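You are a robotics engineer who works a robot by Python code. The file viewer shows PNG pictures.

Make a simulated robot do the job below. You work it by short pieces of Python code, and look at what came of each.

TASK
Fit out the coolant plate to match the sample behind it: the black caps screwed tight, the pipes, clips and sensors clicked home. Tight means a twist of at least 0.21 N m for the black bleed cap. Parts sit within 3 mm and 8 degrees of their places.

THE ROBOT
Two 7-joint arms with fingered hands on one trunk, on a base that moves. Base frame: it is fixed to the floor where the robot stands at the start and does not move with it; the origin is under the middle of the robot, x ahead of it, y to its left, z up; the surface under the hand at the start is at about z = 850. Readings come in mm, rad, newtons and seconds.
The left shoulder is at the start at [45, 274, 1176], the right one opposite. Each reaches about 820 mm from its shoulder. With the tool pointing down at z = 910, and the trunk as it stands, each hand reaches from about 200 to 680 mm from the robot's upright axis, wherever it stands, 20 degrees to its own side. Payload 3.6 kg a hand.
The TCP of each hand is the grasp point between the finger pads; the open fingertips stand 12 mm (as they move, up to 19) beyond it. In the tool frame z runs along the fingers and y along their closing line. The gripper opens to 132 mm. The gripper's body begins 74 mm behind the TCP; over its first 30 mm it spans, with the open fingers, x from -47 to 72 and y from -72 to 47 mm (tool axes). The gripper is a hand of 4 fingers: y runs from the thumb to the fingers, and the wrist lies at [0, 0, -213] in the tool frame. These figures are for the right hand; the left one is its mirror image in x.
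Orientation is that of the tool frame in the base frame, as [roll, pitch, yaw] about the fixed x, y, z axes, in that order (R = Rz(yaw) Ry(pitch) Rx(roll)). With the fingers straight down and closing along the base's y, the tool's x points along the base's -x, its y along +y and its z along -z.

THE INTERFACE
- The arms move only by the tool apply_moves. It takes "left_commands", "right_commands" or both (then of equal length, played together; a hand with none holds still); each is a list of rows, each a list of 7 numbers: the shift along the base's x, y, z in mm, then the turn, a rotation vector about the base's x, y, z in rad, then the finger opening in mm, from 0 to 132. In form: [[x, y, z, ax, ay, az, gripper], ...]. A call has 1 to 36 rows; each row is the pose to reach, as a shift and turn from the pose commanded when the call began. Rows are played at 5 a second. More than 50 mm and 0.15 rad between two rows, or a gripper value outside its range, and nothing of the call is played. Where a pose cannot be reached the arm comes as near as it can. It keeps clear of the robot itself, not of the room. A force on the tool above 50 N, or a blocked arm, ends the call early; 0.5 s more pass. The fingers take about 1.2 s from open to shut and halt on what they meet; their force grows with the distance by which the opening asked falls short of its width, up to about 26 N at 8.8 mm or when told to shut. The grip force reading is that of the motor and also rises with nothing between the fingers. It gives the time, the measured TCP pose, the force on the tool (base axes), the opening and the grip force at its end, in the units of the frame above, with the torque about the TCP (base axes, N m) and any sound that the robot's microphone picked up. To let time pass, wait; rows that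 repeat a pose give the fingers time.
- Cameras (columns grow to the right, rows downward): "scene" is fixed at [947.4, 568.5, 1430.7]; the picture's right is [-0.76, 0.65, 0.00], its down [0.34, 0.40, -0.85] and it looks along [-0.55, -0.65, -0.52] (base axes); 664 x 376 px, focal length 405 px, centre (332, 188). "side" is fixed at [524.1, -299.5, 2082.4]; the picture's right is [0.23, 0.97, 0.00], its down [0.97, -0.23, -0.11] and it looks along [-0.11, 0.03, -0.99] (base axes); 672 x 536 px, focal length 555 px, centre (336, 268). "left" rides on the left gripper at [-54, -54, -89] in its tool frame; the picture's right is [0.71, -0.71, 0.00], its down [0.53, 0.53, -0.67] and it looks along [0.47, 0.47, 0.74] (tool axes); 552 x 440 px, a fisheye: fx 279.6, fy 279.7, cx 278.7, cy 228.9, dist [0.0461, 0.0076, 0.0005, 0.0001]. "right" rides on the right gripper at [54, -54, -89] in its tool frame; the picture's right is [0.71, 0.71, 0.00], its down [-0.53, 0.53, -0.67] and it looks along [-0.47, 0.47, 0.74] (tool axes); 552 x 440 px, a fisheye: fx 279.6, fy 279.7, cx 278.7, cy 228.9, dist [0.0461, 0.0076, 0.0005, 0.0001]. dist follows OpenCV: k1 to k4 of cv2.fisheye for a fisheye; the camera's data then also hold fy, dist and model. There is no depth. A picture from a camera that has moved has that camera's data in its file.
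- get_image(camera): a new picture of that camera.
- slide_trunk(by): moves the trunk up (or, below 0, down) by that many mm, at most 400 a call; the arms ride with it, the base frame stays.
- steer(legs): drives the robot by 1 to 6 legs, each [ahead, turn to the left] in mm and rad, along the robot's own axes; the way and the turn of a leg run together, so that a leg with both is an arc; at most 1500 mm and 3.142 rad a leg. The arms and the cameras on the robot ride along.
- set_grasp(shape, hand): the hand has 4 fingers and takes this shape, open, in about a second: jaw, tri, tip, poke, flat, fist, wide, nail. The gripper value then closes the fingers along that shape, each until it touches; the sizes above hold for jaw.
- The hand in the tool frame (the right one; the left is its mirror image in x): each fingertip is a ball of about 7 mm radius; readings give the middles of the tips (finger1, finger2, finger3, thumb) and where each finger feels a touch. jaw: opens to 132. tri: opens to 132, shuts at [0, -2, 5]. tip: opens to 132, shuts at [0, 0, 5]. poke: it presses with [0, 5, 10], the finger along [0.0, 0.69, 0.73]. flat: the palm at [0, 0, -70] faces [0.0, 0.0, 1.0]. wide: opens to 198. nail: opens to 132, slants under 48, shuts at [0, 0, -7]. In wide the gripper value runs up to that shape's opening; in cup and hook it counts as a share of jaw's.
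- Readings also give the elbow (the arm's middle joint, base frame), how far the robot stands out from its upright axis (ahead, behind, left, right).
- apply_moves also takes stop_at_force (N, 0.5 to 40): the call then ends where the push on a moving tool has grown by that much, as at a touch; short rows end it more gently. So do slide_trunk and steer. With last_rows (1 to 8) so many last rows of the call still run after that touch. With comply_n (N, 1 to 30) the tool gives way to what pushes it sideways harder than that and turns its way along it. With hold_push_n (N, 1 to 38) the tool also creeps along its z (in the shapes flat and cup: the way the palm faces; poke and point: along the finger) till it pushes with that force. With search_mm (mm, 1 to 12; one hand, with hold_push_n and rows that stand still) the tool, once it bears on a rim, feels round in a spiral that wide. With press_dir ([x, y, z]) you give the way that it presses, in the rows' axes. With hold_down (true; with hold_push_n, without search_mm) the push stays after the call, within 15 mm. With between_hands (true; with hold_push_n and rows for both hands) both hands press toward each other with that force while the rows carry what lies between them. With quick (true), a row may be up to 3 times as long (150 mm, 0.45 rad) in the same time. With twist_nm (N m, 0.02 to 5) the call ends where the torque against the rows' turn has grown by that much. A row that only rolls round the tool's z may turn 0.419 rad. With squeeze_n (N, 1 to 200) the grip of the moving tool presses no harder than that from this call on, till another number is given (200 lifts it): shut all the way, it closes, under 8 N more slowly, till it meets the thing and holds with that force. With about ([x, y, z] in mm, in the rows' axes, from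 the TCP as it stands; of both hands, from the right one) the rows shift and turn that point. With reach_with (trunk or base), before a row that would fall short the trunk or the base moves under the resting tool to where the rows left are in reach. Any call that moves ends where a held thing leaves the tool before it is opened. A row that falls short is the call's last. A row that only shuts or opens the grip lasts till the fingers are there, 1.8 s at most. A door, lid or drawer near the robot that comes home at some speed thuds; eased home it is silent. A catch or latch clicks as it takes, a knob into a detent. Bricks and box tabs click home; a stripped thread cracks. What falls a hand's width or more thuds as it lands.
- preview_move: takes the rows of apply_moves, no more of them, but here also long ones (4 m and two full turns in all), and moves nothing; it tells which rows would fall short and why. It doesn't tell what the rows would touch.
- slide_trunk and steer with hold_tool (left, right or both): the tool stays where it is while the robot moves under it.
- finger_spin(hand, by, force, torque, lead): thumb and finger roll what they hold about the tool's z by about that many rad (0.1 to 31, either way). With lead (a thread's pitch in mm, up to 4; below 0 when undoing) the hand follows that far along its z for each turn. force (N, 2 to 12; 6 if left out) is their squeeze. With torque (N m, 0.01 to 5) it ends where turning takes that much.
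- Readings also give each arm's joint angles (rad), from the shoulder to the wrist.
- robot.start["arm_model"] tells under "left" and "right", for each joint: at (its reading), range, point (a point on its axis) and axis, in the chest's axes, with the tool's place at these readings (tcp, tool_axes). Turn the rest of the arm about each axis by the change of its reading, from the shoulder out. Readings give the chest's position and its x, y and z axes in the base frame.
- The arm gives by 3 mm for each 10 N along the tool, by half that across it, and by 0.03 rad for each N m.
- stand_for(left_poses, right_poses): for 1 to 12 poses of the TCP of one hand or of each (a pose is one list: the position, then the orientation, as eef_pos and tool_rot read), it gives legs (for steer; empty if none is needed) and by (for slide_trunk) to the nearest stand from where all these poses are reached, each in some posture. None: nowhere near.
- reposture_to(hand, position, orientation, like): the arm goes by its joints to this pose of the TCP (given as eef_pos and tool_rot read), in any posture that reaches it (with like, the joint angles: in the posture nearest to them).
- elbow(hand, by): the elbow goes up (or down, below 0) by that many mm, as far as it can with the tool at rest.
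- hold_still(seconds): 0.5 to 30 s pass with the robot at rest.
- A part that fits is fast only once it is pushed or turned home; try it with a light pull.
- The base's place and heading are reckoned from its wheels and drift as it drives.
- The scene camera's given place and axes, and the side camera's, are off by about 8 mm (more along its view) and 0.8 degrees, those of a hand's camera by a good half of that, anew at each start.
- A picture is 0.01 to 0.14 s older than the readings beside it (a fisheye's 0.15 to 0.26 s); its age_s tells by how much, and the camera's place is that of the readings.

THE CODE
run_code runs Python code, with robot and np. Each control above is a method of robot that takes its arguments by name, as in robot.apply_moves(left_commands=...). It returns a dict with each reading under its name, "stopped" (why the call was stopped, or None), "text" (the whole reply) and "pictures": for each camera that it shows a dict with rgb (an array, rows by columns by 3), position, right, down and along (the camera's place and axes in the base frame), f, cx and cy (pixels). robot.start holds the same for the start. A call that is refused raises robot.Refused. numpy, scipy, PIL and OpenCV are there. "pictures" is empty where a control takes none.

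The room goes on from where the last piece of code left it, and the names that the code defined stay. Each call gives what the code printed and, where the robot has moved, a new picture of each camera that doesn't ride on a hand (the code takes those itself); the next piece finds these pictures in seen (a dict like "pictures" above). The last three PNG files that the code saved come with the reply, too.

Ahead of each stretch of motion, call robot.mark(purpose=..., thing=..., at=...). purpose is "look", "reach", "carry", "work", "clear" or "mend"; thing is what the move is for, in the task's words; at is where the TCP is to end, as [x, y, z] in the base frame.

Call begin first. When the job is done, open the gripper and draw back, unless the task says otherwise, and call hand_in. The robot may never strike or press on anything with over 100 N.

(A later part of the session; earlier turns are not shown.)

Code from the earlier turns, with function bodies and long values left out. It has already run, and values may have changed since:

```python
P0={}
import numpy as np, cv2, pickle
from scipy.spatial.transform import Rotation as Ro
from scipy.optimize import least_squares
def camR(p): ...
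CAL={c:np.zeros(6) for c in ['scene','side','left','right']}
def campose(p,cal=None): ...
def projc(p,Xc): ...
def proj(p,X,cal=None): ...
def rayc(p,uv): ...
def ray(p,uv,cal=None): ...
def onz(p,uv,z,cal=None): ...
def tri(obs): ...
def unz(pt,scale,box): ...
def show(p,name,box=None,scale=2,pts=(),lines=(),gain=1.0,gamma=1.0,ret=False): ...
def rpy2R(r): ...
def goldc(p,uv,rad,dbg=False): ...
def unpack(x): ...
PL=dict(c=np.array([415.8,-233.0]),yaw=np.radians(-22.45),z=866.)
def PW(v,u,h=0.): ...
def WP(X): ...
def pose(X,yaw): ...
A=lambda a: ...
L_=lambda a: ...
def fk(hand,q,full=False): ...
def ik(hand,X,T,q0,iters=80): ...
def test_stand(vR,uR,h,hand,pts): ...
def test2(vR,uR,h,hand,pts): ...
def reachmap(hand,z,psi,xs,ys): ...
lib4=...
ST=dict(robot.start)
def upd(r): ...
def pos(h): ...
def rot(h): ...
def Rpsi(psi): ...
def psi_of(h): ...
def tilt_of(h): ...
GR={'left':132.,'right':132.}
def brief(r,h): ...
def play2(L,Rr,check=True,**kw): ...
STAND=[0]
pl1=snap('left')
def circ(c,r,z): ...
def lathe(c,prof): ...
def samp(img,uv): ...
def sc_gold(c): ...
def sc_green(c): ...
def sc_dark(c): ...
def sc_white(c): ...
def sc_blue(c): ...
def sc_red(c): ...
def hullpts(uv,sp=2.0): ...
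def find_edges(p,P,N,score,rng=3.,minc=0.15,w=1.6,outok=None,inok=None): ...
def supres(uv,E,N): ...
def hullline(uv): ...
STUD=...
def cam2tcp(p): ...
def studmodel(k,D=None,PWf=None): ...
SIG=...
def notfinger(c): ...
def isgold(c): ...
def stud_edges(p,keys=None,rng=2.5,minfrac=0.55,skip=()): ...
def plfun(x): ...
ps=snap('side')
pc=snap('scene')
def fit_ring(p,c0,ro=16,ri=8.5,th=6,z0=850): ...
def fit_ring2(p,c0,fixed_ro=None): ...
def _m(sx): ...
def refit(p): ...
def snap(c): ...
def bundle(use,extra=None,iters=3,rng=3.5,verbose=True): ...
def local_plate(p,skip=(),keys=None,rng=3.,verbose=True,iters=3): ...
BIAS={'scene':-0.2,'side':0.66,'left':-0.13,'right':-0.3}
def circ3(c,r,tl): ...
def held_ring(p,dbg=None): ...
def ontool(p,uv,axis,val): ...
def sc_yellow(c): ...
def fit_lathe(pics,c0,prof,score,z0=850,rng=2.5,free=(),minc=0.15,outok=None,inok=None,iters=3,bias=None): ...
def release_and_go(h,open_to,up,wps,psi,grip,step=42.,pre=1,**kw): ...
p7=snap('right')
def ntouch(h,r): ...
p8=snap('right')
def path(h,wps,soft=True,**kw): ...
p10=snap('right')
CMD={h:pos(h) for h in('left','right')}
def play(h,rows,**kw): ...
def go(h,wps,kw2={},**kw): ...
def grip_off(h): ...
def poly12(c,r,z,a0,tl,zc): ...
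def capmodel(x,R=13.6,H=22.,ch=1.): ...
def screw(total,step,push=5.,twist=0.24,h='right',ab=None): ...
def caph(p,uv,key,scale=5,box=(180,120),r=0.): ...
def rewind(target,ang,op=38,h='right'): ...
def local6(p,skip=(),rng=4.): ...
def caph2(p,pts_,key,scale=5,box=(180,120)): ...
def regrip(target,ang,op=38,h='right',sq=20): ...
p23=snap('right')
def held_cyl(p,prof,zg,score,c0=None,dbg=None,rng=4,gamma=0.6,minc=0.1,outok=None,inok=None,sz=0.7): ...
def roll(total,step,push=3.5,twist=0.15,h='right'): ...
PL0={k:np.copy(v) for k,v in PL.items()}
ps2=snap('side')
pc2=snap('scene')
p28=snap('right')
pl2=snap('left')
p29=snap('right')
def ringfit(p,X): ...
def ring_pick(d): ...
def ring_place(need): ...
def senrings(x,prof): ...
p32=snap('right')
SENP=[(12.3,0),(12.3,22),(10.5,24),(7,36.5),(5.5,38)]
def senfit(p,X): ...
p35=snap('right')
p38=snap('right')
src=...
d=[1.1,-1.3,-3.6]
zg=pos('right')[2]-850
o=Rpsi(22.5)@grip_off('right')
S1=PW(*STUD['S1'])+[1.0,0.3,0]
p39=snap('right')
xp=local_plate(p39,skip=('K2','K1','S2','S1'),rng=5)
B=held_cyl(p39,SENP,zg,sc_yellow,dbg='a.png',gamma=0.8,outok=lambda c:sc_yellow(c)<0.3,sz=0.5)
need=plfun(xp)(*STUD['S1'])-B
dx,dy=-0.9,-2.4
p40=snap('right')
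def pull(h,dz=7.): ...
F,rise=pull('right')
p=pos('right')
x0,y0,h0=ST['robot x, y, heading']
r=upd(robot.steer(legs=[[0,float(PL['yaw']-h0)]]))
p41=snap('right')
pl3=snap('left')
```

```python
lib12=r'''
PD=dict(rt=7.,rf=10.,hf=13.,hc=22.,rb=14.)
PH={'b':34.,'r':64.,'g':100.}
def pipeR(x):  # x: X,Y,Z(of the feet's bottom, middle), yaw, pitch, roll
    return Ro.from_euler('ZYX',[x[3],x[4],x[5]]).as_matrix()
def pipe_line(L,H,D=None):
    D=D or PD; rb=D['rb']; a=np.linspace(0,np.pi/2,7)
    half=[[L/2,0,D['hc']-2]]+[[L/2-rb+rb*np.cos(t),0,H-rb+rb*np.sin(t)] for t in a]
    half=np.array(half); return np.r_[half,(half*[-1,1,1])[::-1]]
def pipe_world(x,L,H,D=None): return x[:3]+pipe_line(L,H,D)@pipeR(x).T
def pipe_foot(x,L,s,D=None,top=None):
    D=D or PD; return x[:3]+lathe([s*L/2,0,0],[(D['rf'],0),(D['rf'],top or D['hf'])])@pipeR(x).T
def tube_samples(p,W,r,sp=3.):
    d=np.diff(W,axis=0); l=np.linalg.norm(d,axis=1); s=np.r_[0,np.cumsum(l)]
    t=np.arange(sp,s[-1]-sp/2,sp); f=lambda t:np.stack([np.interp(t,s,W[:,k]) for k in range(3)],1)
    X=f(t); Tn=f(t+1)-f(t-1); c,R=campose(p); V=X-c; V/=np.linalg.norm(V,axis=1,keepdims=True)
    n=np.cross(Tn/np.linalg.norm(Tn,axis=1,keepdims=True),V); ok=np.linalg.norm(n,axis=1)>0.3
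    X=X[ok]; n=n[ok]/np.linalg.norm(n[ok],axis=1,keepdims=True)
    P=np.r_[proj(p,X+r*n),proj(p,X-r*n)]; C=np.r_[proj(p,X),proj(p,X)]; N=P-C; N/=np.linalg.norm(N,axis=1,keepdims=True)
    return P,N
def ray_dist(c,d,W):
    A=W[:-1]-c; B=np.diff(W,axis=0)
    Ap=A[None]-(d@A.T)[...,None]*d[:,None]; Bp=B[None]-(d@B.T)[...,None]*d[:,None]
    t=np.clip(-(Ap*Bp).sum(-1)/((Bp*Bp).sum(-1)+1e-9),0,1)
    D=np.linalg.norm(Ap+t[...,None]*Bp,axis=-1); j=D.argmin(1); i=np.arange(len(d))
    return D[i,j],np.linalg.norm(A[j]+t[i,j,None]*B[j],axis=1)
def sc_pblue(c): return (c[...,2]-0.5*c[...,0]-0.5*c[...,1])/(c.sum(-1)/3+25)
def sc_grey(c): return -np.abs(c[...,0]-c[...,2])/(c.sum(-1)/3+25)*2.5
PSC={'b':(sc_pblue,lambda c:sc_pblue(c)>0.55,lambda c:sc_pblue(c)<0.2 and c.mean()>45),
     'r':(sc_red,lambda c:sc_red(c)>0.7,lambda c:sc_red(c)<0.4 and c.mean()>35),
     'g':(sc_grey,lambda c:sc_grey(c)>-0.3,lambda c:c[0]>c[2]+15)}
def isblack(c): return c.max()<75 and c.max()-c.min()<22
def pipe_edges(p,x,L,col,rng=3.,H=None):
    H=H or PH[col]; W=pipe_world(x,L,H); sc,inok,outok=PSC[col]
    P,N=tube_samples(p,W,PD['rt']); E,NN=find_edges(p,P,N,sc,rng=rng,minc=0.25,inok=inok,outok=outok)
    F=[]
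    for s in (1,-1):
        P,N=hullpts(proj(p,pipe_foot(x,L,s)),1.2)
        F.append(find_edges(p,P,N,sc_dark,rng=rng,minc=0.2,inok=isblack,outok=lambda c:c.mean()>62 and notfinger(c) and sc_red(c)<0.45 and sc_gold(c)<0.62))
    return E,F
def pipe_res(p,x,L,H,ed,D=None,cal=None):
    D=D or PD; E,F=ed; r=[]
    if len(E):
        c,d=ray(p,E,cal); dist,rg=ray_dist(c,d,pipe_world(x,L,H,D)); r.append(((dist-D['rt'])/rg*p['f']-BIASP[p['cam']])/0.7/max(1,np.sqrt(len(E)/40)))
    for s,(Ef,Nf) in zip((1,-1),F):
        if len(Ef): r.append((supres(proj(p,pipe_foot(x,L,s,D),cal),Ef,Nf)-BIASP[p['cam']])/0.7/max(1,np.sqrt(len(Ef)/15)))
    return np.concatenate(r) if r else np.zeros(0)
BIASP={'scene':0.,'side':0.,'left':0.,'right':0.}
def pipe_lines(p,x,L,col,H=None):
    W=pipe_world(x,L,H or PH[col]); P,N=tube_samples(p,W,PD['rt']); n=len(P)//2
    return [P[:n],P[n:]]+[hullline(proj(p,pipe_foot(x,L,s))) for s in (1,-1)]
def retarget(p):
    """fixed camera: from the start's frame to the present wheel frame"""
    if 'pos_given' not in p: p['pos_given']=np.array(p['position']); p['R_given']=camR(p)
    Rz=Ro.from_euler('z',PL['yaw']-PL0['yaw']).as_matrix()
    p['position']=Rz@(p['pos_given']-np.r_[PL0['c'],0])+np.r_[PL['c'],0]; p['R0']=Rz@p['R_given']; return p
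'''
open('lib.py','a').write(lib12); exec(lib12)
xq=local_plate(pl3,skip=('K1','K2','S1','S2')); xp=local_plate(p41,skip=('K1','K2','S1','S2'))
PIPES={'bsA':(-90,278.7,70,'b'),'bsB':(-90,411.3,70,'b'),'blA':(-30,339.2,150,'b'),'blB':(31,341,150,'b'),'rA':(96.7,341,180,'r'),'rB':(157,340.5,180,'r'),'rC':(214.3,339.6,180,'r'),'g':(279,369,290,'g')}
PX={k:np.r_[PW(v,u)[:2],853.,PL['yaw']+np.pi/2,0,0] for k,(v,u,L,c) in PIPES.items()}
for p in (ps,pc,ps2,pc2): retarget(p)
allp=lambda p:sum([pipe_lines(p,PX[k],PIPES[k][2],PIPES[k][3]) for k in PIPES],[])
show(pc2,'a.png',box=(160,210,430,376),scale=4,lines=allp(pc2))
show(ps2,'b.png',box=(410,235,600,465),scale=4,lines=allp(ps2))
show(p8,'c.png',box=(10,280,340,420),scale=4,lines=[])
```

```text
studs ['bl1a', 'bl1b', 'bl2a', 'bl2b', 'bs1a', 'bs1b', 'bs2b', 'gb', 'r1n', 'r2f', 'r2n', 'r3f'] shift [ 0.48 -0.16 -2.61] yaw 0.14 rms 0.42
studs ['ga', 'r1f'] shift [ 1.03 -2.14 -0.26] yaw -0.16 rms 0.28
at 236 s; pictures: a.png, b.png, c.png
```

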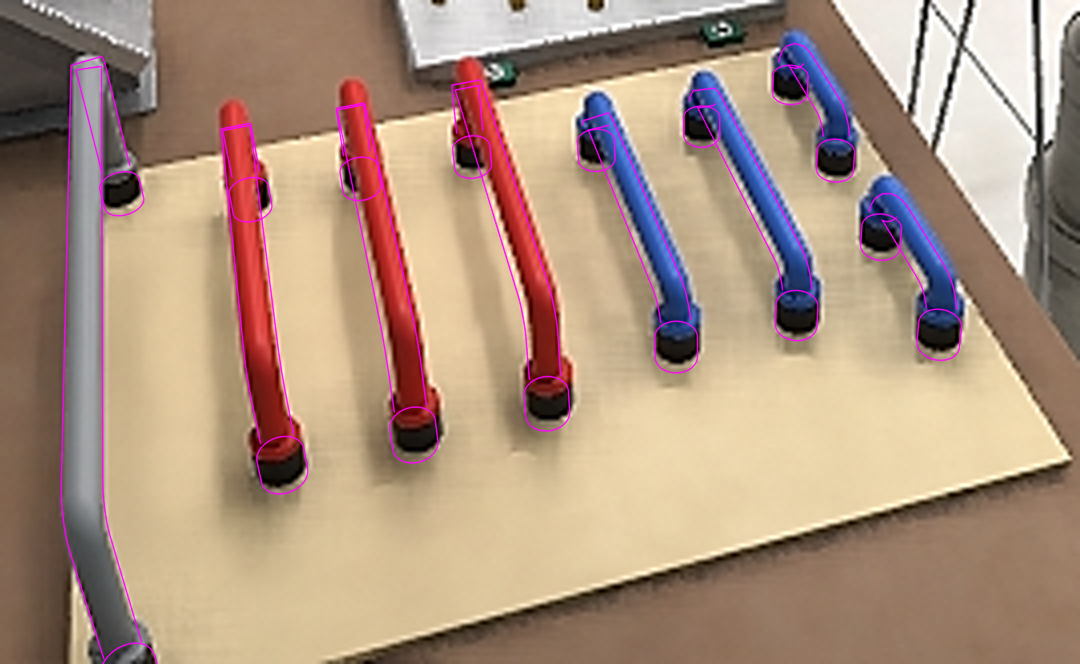

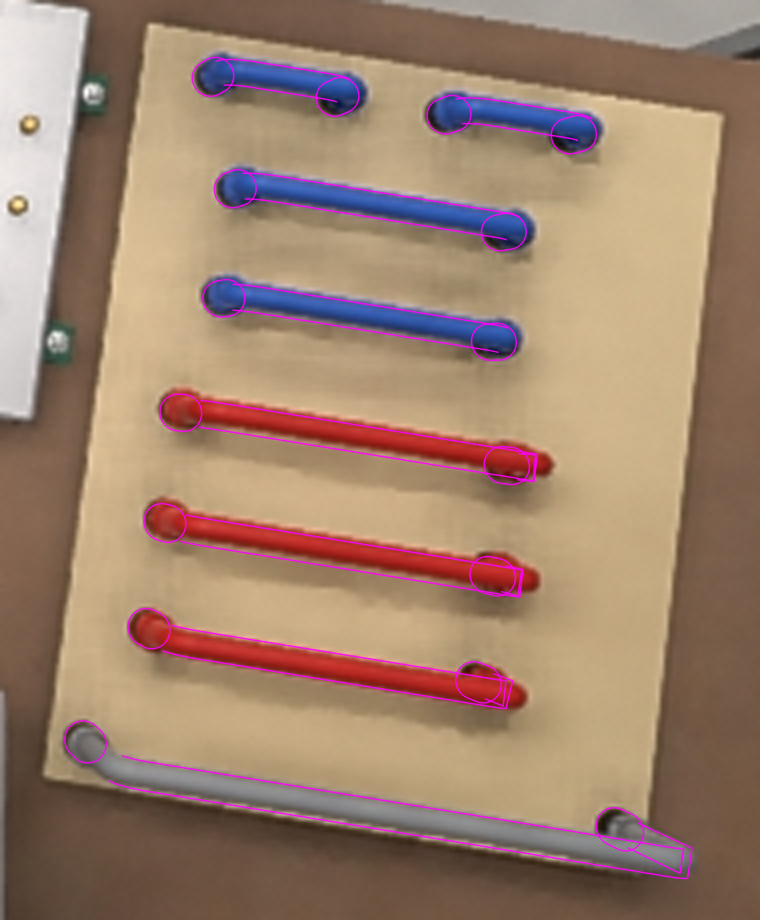

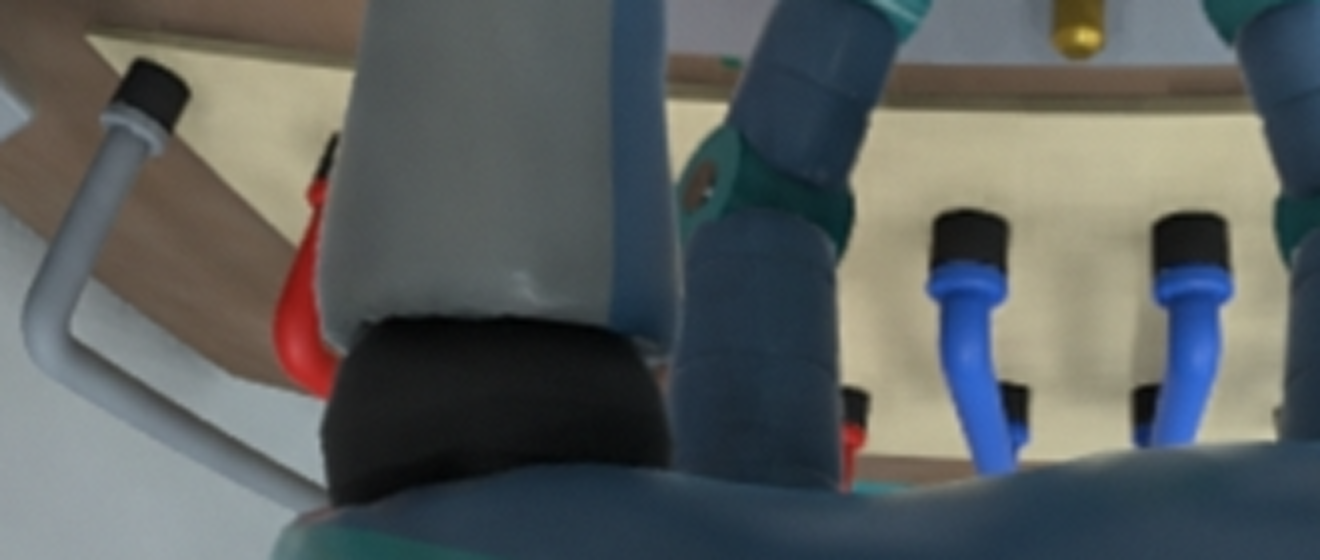

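```python
def rebased(p,plx):
    """copy of a hand picture, moved from its own plate pose plx to the present one"""
    q=dict(p); Rz=Ro.from_euler('z',PL['yaw']-plx[2]).as_matrix()
    q['position']=Rz@(p['position']-np.r_[plx[:2],plx[3]])+np.r_[PL['c'],PL['z']]; q['R0']=Rz@p['R0']; return q
PL['c']=PL['c']+[0.8,-0.6]
for p in (ps,pc,ps2,pc2): retarget(p)
pl0x=np.r_[PL0['c'],PL0['yaw'],PL0['z']]
q8=rebased(p8,pl0x+[-0.36,-0.15,0,-0.06]); q0=rebased(P0['right'],pl0x)
PH.update(b=36.,r=70.,g=100.); zm=856.; PD.update(hf=14.)
keys=list(PIPES)
for k in keys: PX[k][2]=zm
use=[ps2,pc2,q8,q0]
for it in range(3):
    ED={(i,k):pipe_edges(p,PX[k],PIPES[k][2],PIPES[k][3],rng=2.5) for i,p in enumerate(use) for k in keys}
    def un(x):
        D=dict(PD); D.update(rt=x[4],rf=x[5],rb=x[6]); return x[0],dict(zip('brg',x[1:4])),D,x[7:9],x[9:].reshape(-1,3)
    def res(x):
        z,H,D,b,ps_=un(x); BIASP['scene'],BIASP['side']=b; r=[b/0.4]
        for j,k in enumerate(keys):
            xx=np.r_[ps_[j,:2],z,ps_[j,2],0,0]
            for i,p in enumerate(use): r.append(pipe_res(p,xx,PIPES[k][2],H[PIPES[k][3]],ED[i,k],D))
        return np.concatenate(r)
    x0=np.r_[zm,[PH[c] for c in 'brg'],PD['rt'],PD['rf'],PD['rb'],0,0,np.concatenate([PX[k][[0,1,3]] for k in keys])]
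    s=least_squares(res,x0,loss='soft_l1',x_scale='jac',max_nfev=15)
    zm,H,D,b,ps_=un(s.x); PH.update(H); PD.update(D); BIASP['scene'],BIASP['side']=b
    for j,k in enumerate(keys): PX[k]=np.r_[ps_[j,:2],zm,ps_[j,2],0,0]
print(zm,PH,PD,b)
for k in keys: print(k,WP(PX[k][:3]).round(1),np.degrees(PX[k][3]-PL['yaw']).round(2))
show(pc2,'a.png',box=(160,210,430,376),scale=4,lines=allp(pc2))
show(q8,'c.png',box=(10,280,340,420),scale=4,lines=allp(q8))
show(pl3,'b.png',box=(110,0,380,210),scale=4,lines=allp(pl3))
```

```text
857.2670016692373 {'b': np.float64(36.815717912931724), 'r': np.float64(63.779896107473384), 'g': np.float64(88.96956902657318)} {'rt': np.float64(6.401659629171359), 'rf': np.float64(10.067602950391581), 'hf': 14.0, 'hc': 22.0, 'rb': np.float64(11.625939323929257)} [0.27403575 0.1777208 ]
bsA [-90.1 278.8  -8.8] 90.24
bsB [-90.2 409.2  -8.8] 90.07
blA [-30.  338.6  -8.8] 90.2
blB [ 29.8 338.6  -8.8] 90.06
rA [ 94.8 338.7  -8.8] 90.06
rB [154.7 338.6  -8.8] 90.07
rC [214.6 338.8  -8.8] 90.04
g [279.2 367.2  -8.8] 89.99
at 236 s; pictures: a.png, c.png, b.png
```

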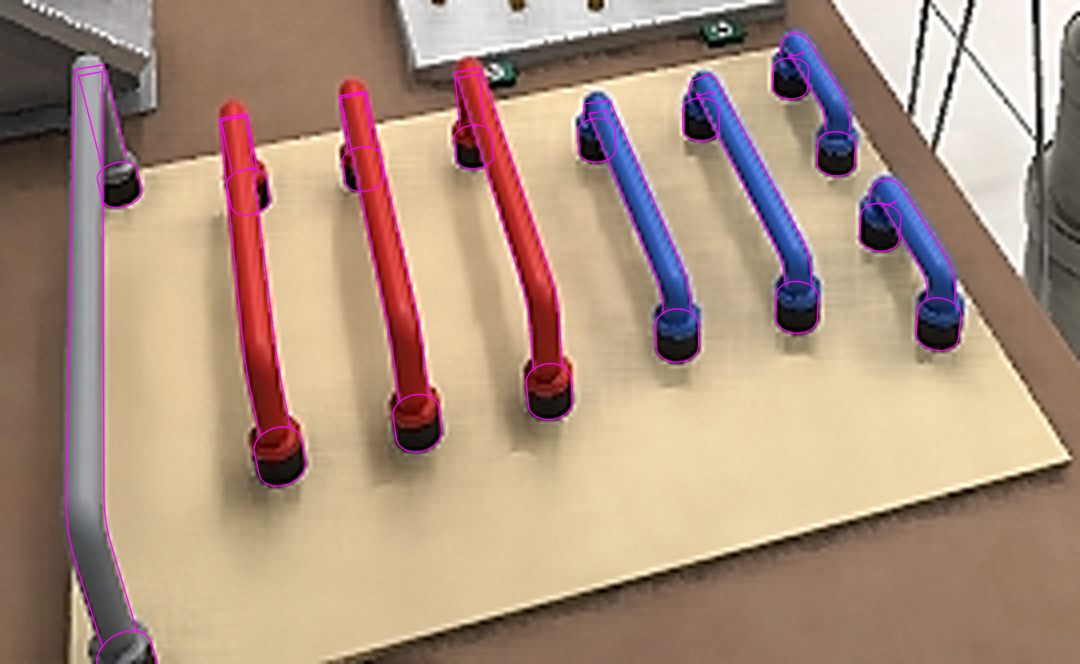

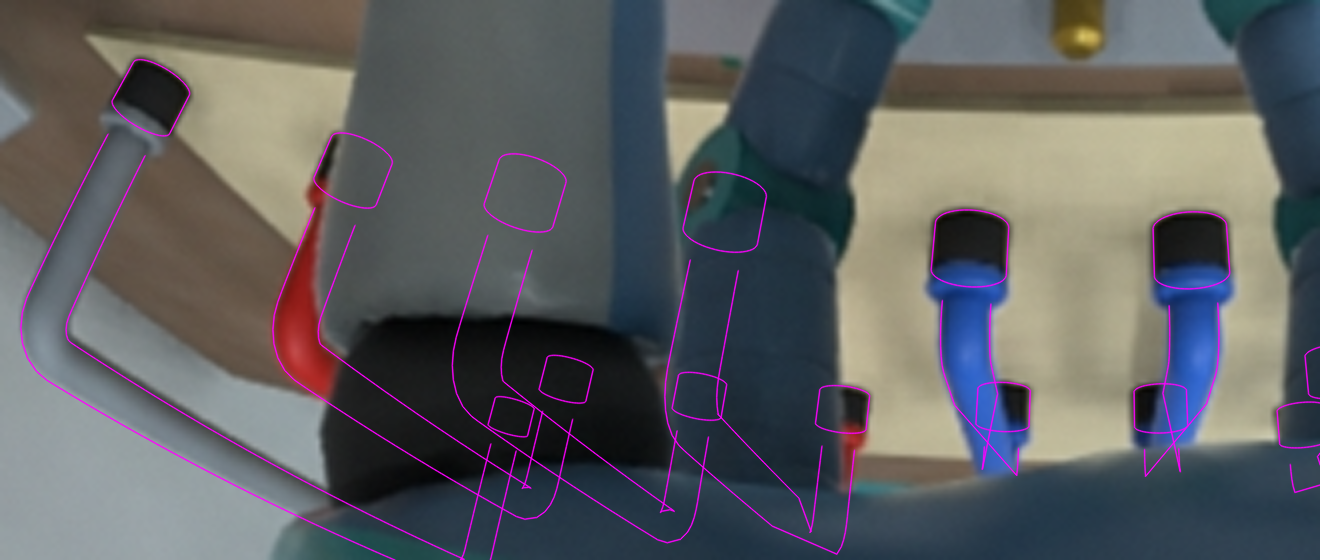

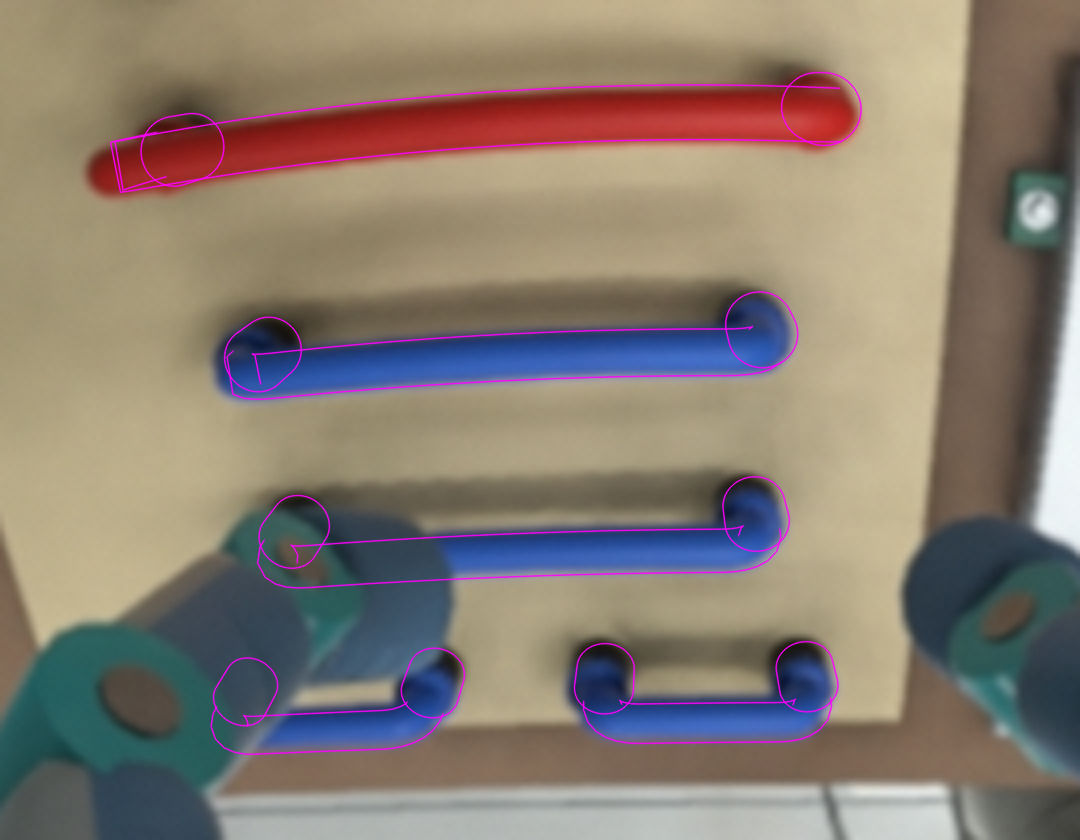

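```python
def calib_hand(cam,pics,pls,sig_pl=0.7,iters=2,skips=('K1','K2','S1','S2'),pri=None):
    """mount of one hand camera against known plate poses (one per picture)"""
    keep=dict(PL); dn=np.zeros((len(pics),6)); c0=CAL[cam].copy()
    for it in range(iters):
        ED=[];MS=[]
        for p,x in zip(pics,pls):
            PL.update(c=np.array(x[:2]),yaw=x[2],z=x[3]); 
            xl=local_plate(p,skip=skips,verbose=False,rng=4); PL.update(c=xl[:2],yaw=xl[2],z=xl[3])
            ed=stud_edges(p,skip=skips); PL.update(c=np.array(x[:2]),yaw=x[2],z=x[3]); ED.append(ed); MS.append({k:studmodel(k) for k,_,_ in ed})
        def res(x):
            r=[x[:6]/SIG[cam],(x[6:].reshape(-1,6)/[sig_pl,sig_pl,sig_pl,.0015,.0015,.0015]).ravel()]
            for i,(p,ed) in enumerate(zip(pics,ED)):
                for k,E,N in ed: r.append((supres(proj(p,MS[i][k],x[:6]+x[6+6*i:12+6*i]),E,N)-BIAS[cam])/0.6)
            return np.concatenate(r)
        s=least_squares(res,np.r_[CAL[cam],dn.ravel()],loss='soft_l1',x_scale='jac',max_nfev=20); CAL[cam]=s.x[:6].copy(); dn=s.x[6:].reshape(-1,6)
    PL.update(keep); print(cam,CAL[cam][:3].round(2),np.degrees(CAL[cam][3:]).round(2),[len(e) for e in ED],'sd',np.sqrt(np.diag(np.linalg.inv(s.jac.T@s.jac)))[:6].round(3)); print(dn[:,:3].round(1))
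cur=np.r_[PL['c'],PL['yaw'],PL['z']]
calib_hand('left',[P0['left'],pl1,pl2,pl3],[pl0x,pl0x,cur+[0,0.6,0,0],cur])
print(WP(np.r_[ST['robot x, y, heading'][:2],0]))
psiP=np.degrees(PL['yaw'])+45
def pv(h,wps,**kw):
    r=robot.preview_move(**{h+'_commands':[list(map(float,x)) for x in path(h,wps,**kw)]}); return r['text'].split('\n')[0][:260]
for k in ('bsA','bsB','blA','blB','rA','rB','rC','g'):
    X=PX[k][:2]; z=zm+PH[PIPES[k][3]]+6; print(k,pv('left',[[*X,z+70],[*X,z]],psi=psiP))
for k,(v,u) in {'bs2':(45,-110),'bl1':(-45,-55),'bl2':(45,55),'bs1':(-45,110)}.items():
    X=PW(v,u)[:2]; print(k,pv('left',[[*X,970],[*X,900]],psi=psiP))
```

```text
left [ 0.28  0.22 -9.08] [-0.16  0.    0.05] [5, 2, 9, 12] sd [0.866 0.975 1.033 0.002 0.002 0.002]
[[ 0.3  0.2  1.1]
 [-0.6 -0.4  0.1]
 [-0.2 -0.1 -0.7]
 [ 0.4  0.3 -0.4]]
[-374.09749694   -7.86424888 -866.06580825]
bsA every row is in reach
bsB every row is in reach
blA every row is in reach
blB every row is in reach
rA every row is in reach
rB every row is in reach
rC every row is in reach
g left hand would fall short: row 9, 10, 11, 12, 13 (row 9: the arm is stretched; short by 31.0 mm and 0.0 rad; no clear posture reaches the last pose from here; it does with the base 100.0 mm ahead and 0.0 to the left; it does with the tool turned by [-0.489, -
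bs2 every row is in reach
bl1 every row is in reach
bl2 every row is in reach
bs1 every row is in reach
at 236 s; pictures: scene, side
```

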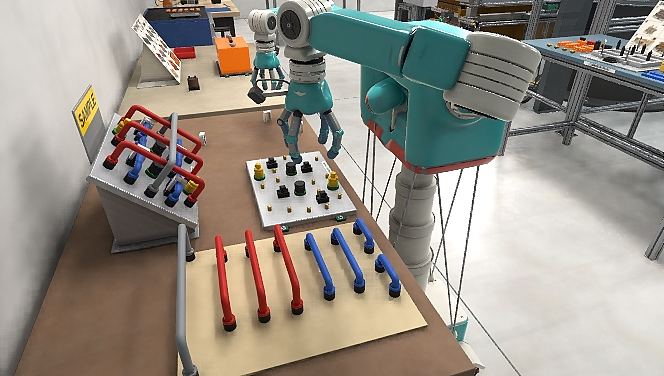

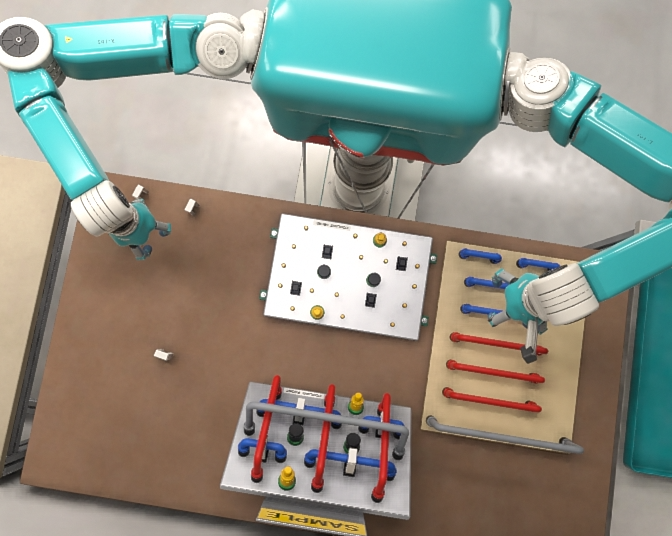

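```python
X=PX['blB'][:2]
robot.mark(purpose='reach',thing='first long blue pipe',at=[*X,900.])
r=go('left',[[*X,975],[*X,912]],psi=psiP,grip=42,gspan=(0,0.6),rr=50)
pl4=snap('left')
def fit_pipe(p,x0,L,col,sig=(3,3,3,.03,.02,.02),rng=4,iters=3,H=None,extra=None):
    x=np.array(x0,float); sig=np.array(sig)
    for it in range(iters):
        ed=pipe_edges(p,x,L,col,rng=rng if it==0 else 2.5,H=H)
        f=lambda x:np.r_[pipe_res(p,x,L,H or PH[col],ed),(x-x0)/sig,extra(x) if extra else []]
        s=least_squares(f,x,loss='soft_l1',x_scale=sig); x=s.x
    sd=np.sqrt(np.diag(np.linalg.inv(s.jac.T@s.jac)))
    print('pipe fit',(x-x0)[:3].round(2),np.degrees(x-x0)[3:].round(2),'n',len(ed[0]),[len(f_[0]) for f_ in ed[1]],'sd',sd[:3].round(2),np.degrees(sd[3:]).round(2))
    return x,ed
def edpts(ed): return list(ed[0])+[e for f in ed[1] for e in f[0]]
x,ed=fit_pipe(pl4,PX['blB'],150,'b',sig=(3,3,3,.02,.002,.002))
show(pl4,'a.png',scale=2,lines=pipe_lines(pl4,x,150,'b'),pts=edpts(ed))
show(pl4,'b.png',scale=2)
```

```text
left pos [571.5  67.2 910.7] psi 22.72 tilt [-0.13  0.17] F [0.4, -0.5, -0.9] M [0.01, -0.02, -0.01] w 41.5 gf 0.0 | stopped: None | left joints allow a turn about the tool's z of: [2.967, -2.793]
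pipe fit [ 2.05 -0.38 -0.58] [-0.51 -0.02  0.04] n 25 [9, 30] sd [0.19 0.38 0.31] [0.18 0.12 0.12]
at 239 s; pictures: scene, side, a.png, b.png
```

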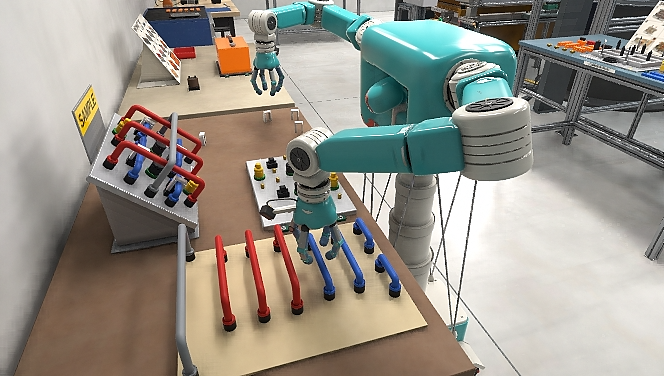

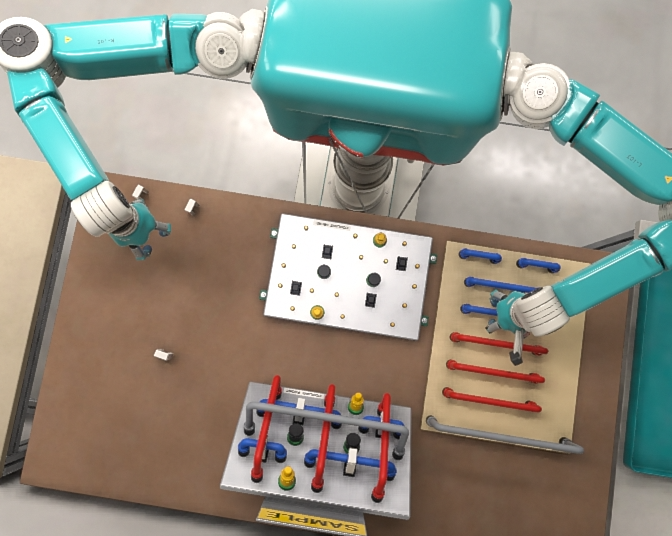

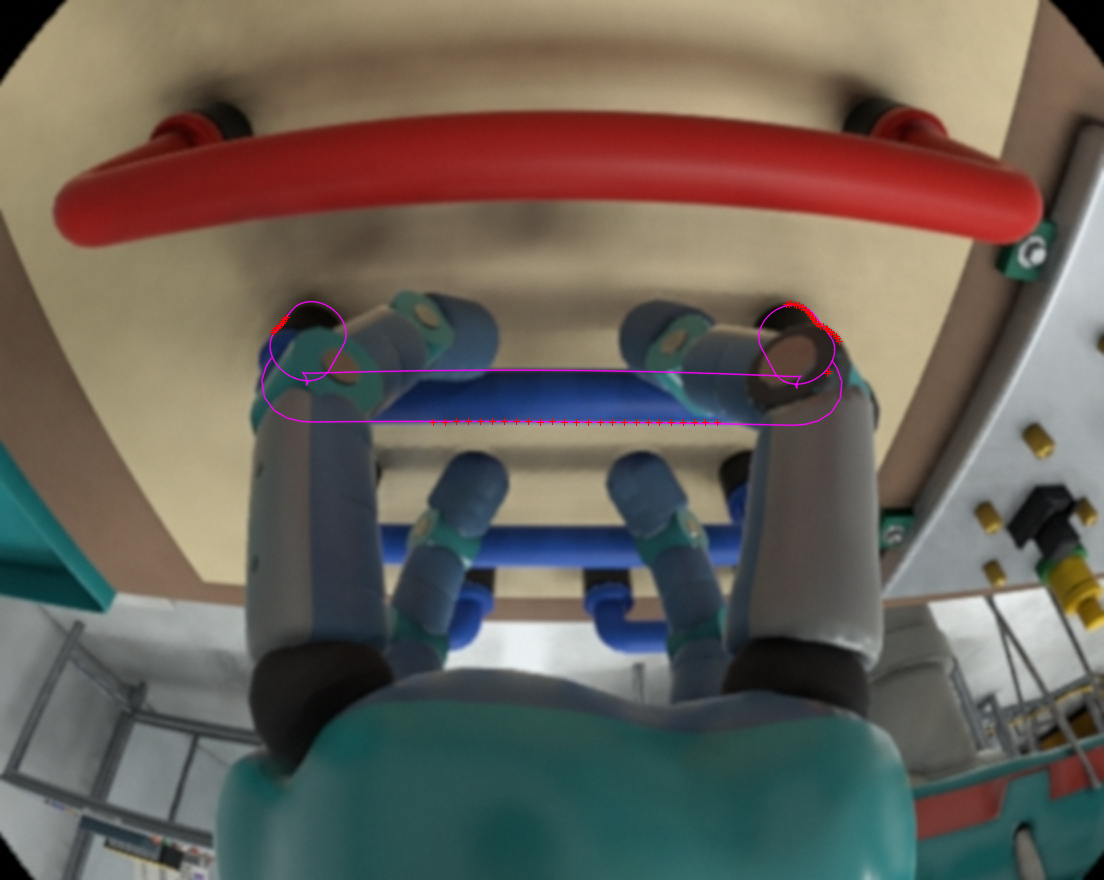

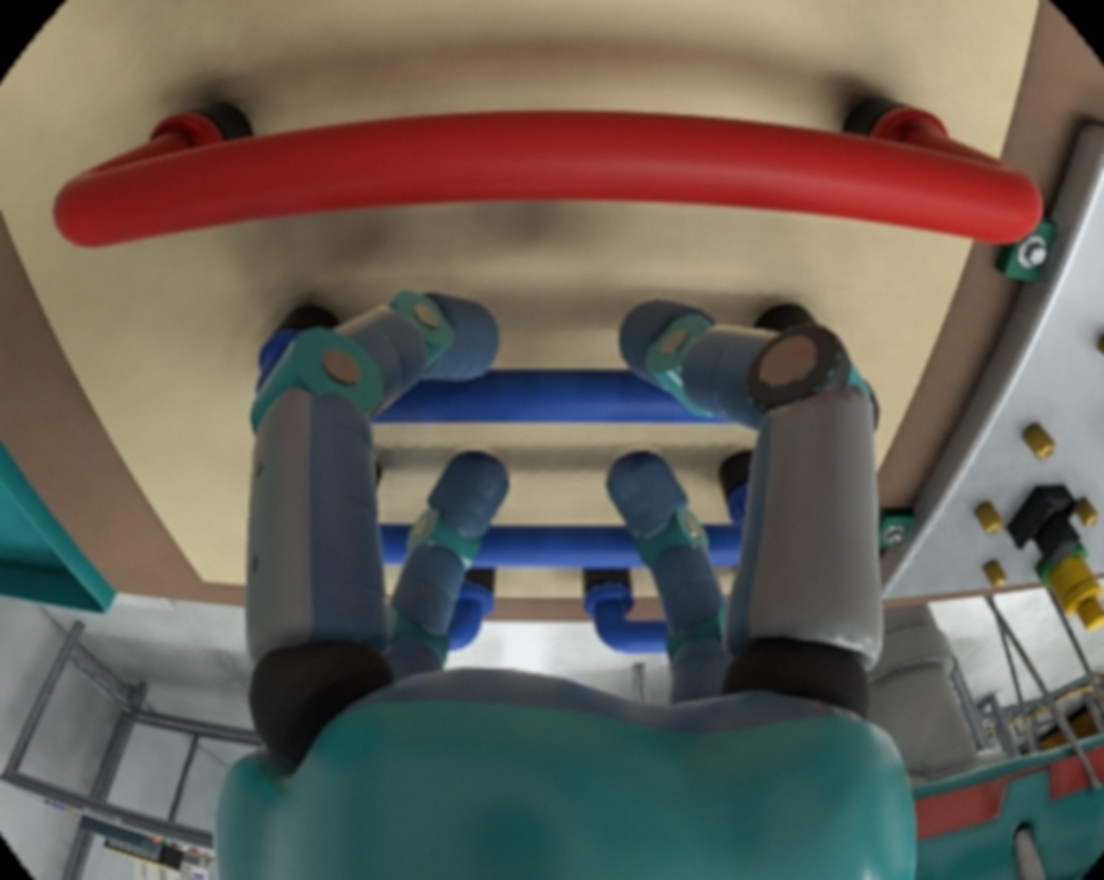

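```python
lib13=r'''
def finger_chains(tips):
    out=[]
    for t in tips:
        rt=np.hypot(t[0],t[1]); e=np.array([t[0],t[1],0])/rt
        f=lambda a:np.interp(rt,[5,18.6,33.3,71.7],a)
        z=np.array([0,0,1.])
        out.append(np.array([t,e*f([23,34.5,46.5,68.5])+z*f([-8.5,-9.6,-10.9,-15]),e*f([37.5,45.3,53.2,59])+z*f([-31.5,-34.2,-37.2,-40.4]),e*33+z*-84]))
    return out
def finger_free(p,E,rad=10.5):
    if len(E)==0 or 'tips' not in p: return np.ones(len(E),bool)
    c,d=ray(p,E); c=p['T'].T@(c-p['tcp']); d=d@p['T']; ok=np.ones(len(E),bool)
    for W in finger_chains(p['tips']):
        ok&=ray_dist(c,d,W[:2])[0]>rad-1.5
        ok&=ray_dist(c,d,W[1:])[0]>rad
    return ok&(E[:,1]<(325 if p['cam']=='left' else 385))
PSC['b']=(sc_pblue,lambda c:sc_pblue(c)>0.35,lambda c:sc_pblue(c)<0.22 and c.mean()>30)
_pe=pipe_edges
def pipe_edges(p,x,L,col,rng=3.,H=None):
    H=H or PH[col]; W=pipe_world(x,L,H); sc,inok,outok=PSC[col]; w=2.4 if p['cam']=='left' else 1.6
    P,N=tube_samples(p,W,PD['rt'],sp=2.); E,NN=find_edges(p,P,N,sc,rng=rng,minc=0.25,inok=inok,outok=outok,w=w)
    E=E[finger_free(p,E)]; F=[]
    for s in (1,-1):
        P,N=hullpts(proj(p,pipe_foot(x,L,s)),1.2)
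        Ef,Nf=find_edges(p,P,N,sc_dark,rng=rng,minc=0.2,inok=isblack,outok=lambda c:c.mean()>50 and notfinger(c) and sc_red(c)<0.45 and sc_gold(c)<0.62,w=w)
        ok=finger_free(p,Ef); F.append((Ef[ok],Nf[ok]))
    return E,F
def finger_lines(p):
    return [(proj(p,p['tcp']+np.concatenate([np.linspace(W[i],W[i+1],8) for i in range(3)])@p['T'].T),(0,255,0)) for W in finger_chains(p['tips'])]
'''
open('lib.py','a').write(lib13); exec(lib13)
Ls=finger_lines(pl4); pts_=[]
for k in ('rA','blB','blA','bsA','bsB'):
    x,ed=fit_pipe(pl4,PX[k],PIPES[k][2],PIPES[k][3],sig=(3,3,3,.02,.002,.002)); Ls+=pipe_lines(pl4,x,PIPES[k][2],PIPES[k][3]); pts_+=edpts(ed)
xq=local_plate(pl4,skip=('K1','K2','S1','S2'))
show(pl4,'a.png',scale=2,lines=Ls,pts=pts_)
```

```text
pipe fit [ 1.55  0.16 -0.12] [ 0.04  0.03 -0.23] n 154 [13, 9] sd [0.18 0.28 0.44] [0.06 0.12 0.16]
pipe fit [ 2.17  0.85 -0.96] [0.03 0.01 0.02] n 49 [15, 36] sd [0.15 0.23 0.26] [0.12 0.11 0.11]
pipe fit [ 0.83  1.56 -2.56] [-0.16  0.    0.01] n 40 [1, 12] sd [1.28 0.2  0.99] [0.31 0.11 0.12]
pipe fit [ 2.95  0.91 -0.4 ] [0.34 0.01 0.  ] n 20 [11, 0] sd [2.3  0.72 1.43] [1.2  0.11 0.11]
pipe fit [ 0.8   0.97 -0.17] [0.03 0.   0.  ] n 7 [0, 8] sd [2.31 1.37 1.64] [1.14 0.11 0.11]
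studs ['bs1b', 'gb', 'r3n'] shift [-0.25 -0.84 -0.42] yaw 0.04 rms 0.44
at 239 s; pictures: a.png
```

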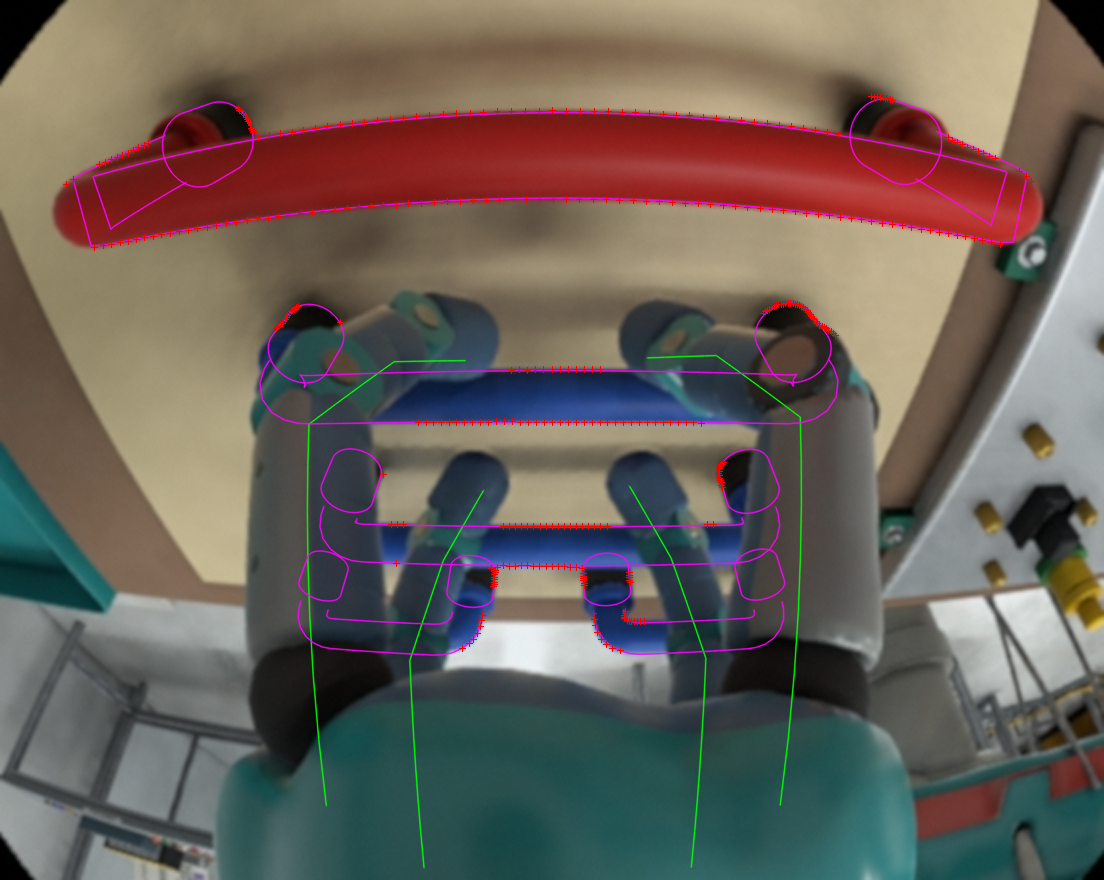

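```python
def sc_fing(c): return (c[...,2]-c[...,0])/(c.sum(-1)/3+25)
def tip_edges(p,off=(0,0),r=8.,rng=4.,cal=None):
    out=[]; w=2.4 if p['cam']=='left' else 1.6
    for i,W in enumerate(finger_chains(p['tips'])):
        t=W[0]; e=np.r_[t[:2]/np.hypot(*t[:2]),0]; X=p['tcp']+p['T']@(t+e*off[0]+[0,0,off[1]])
        c,R=campose(p,cal); uv=proj(p,X,cal); rp=r/np.linalg.norm(X-c)*p['f']
        back=proj(p,p['tcp']+p['T']@W[1],cal)-proj(p,p['tcp']+p['T']@t,cal); a0=np.arctan2(-back[1],-back[0])
        a=a0+np.linspace(-1.35,1.35,25); N=np.c_[np.cos(a),np.sin(a)]
        E,NN=find_edges(p,uv+rp*N,N,sc_fing,rng=rng,minc=0.2,w=w,inok=lambda c:sc_fing(c)>0.15)
        out.append(E)
    return out
def tip_res(p,ed,off,r,cal=None):
    res=[]
    for t,E in zip(p['tips'],ed):
        if len(E)<5: continue
        e=np.r_[t[:2]/np.hypot(*t[:2]),0]; X=p['tcp']+p['T']@(t+e*off[0]+[0,0,off[1]])
        c,d=ray(p,E,cal); V=X-c; dist=np.linalg.norm(V-(d@V)[:,None]*d,axis=1); res.append((dist-r)/np.linalg.norm(V)*p['f']/1.5)
    return np.concatenate(res)
RP_=[p7,p10,p23,p28,p29,p32,p35,p38,p41]
x=np.array([0,0,8.,0,0,0])
for it in range(3):
    cal=CAL['right']+np.r_[x[3:],0,0,0]
    ED=[tip_edges(p,x[:2],x[2],cal=cal) for p in RP_]
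    s=least_squares(lambda x:np.concatenate([tip_res(p,e,x[:2],x[2],CAL['right']+np.r_[x[3:],0,0,0]) for p,e in zip(RP_,ED)]+[x[3:]/1.,x[:2]/2]),x,loss='soft_l1'); x=s.x
print('right: radial,z offsets, radius, cam shift',x.round(2),np.std(s.fun)*1.5)
x2=np.array([0,0,8.])
for it in range(2):
    ED=[tip_edges(p,x2[:2],x2[2]) for p in RP_]
    s=least_squares(lambda x:np.concatenate([tip_res(p,e,x[:2],x[2]) for p,e in zip(RP_,ED)]),x2,loss='soft_l1'); x2=s.x
print('right, mount fixed',x2.round(2),np.std(s.fun)*1.5)
LP2_=[P0['left'],pl1,pl2,pl3,pl4]
y=np.array([0,4.,4.])
for it in range(4):
    ED=[tip_edges(p,x2[:2],x2[2],rng=6 if it<2 else 3,cal=CAL['left']+np.r_[y,0,0,0]) for p in LP2_]
    s=least_squares(lambda y:np.concatenate([tip_res(p,e,x2[:2],x2[2],CAL['left']+np.r_[y,0,0,0]) for p,e in zip(LP2_,ED)]),y,loss='soft_l1'); y=s.x
print('left shift',y.round(2),np.std(s.fun)*1.5,[[len(e) for e in ed] for ed in ED])
show(pl4,'a.png',box=(180,120,380,290),scale=5,pts=[q for e in ED[-1] for q in e])
show(p41,'b.png',scale=2,lines=finger_lines(p41))
```

```text
right: radial,z offsets, radius, cam shift [ 4.46  1.87  9.29  0.39 -0.71 -4.88] 1.0452695116984012
right, mount fixed [2.86 0.48 8.81] 1.1464427708103975
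left shift [-0.33  1.55  0.73] 0.9244127077336939 [[16, 25, 0, 25], [25, 25, 25, 25], [25, 25, 25, 25], [15, 25, 25, 25], [14, 24, 25, 11]]
at 239 s; pictures: a.png, b.png
```

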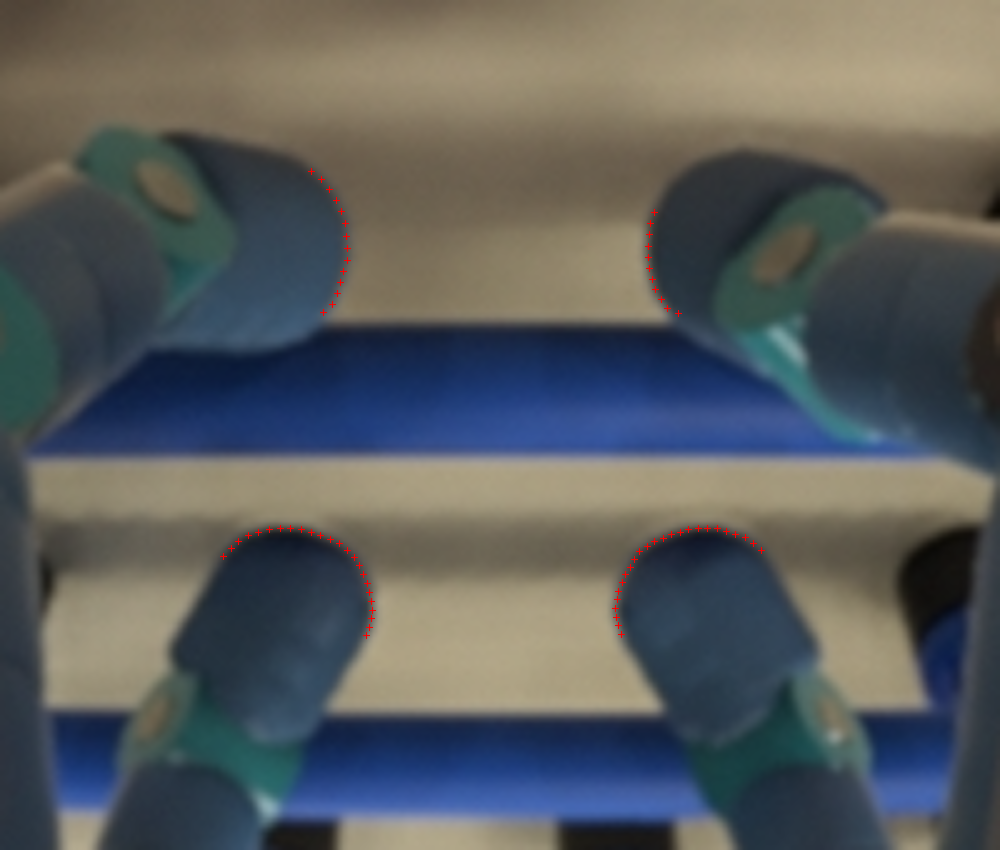

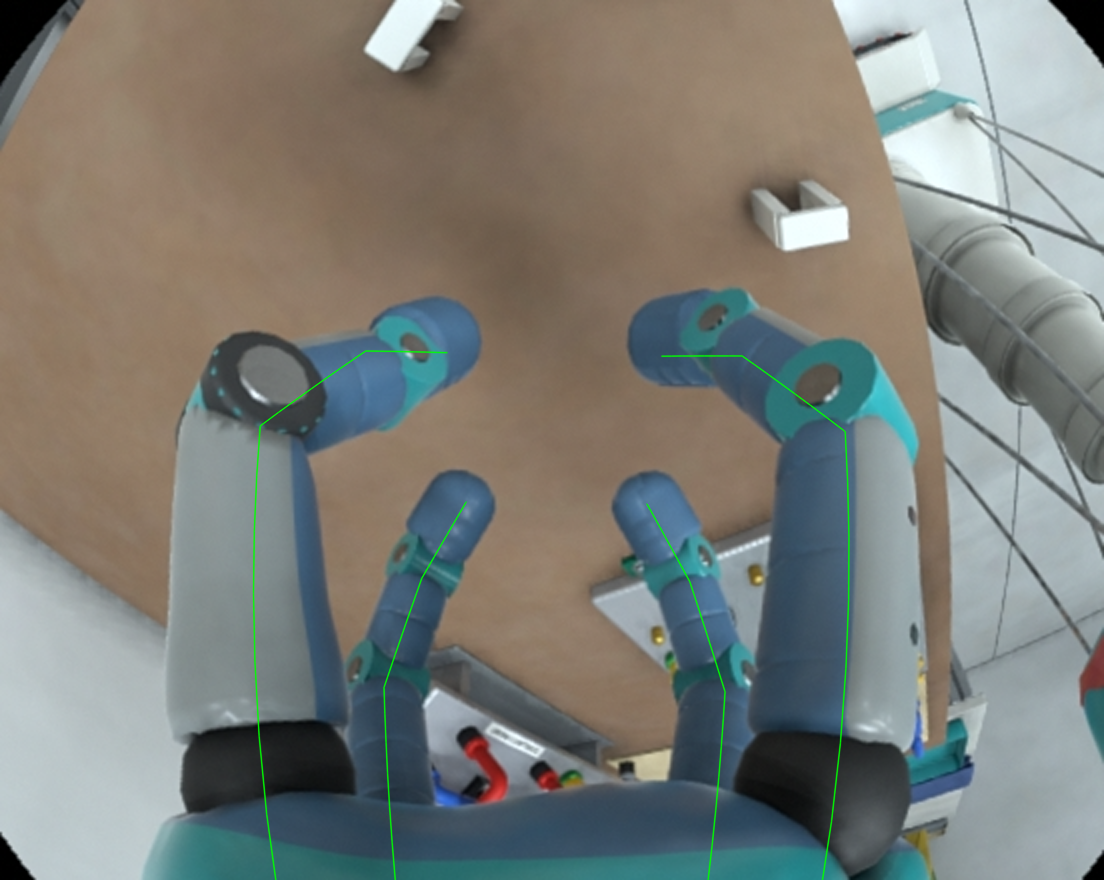

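```python
CAL['left']=CAL['left']+np.r_[y,0,0,0]
x,ed=fit_pipe(pl4,PX['rA'],180,'r',sig=(3,3,3,.02,.002,.002)); off=(x-PX['rA'])[:2]
tg=np.r_[PX['blB'][:2]+off,900.0]; d=tg-0.5*(pos('left')+CMD['left']); print(d)
r=play('left',[[*(d*a),0,0,0,42] for a in (0.5,0.9,1)]+[[*d,0,0,0,12]])
print(ST['left_fingertips'])
pl5=snap('left'); show(pl5,'a.png',scale=2)
```

```text
pipe fit [0.18 1.07 0.4 ] [ 0.05  0.03 -0.25] n 155 [13, 9] sd [0.19 0.28 0.44] [0.06 0.12 0.16]
[ -0.38529535   1.93698633 -11.155     ]
left pos [570.7  70.7 899.7] psi 22.72 tilt [-0.13  0.17] F [0.0, -0.3, -1.1] M [-0.01, -0.01, 0.03] w 21.7 gf 25.4 | stopped: None | left_touch: [[-11.9, 1.2, 3.8], [-2.1, 11.7, 4.7], [11.9, -1.7, 5.4], [2.6, -12.3, 3.8]] ; left joints allow a turn about the tool's z of: [2.967, -2.793]
[[-14.1, -0.7, 3.7], [-0.2, 14.7, 3.9], [15.1, -0.4, 3.6], [-0.3, -13.2, 3.3]]
at 241 s; pictures: scene, side, a.png
```

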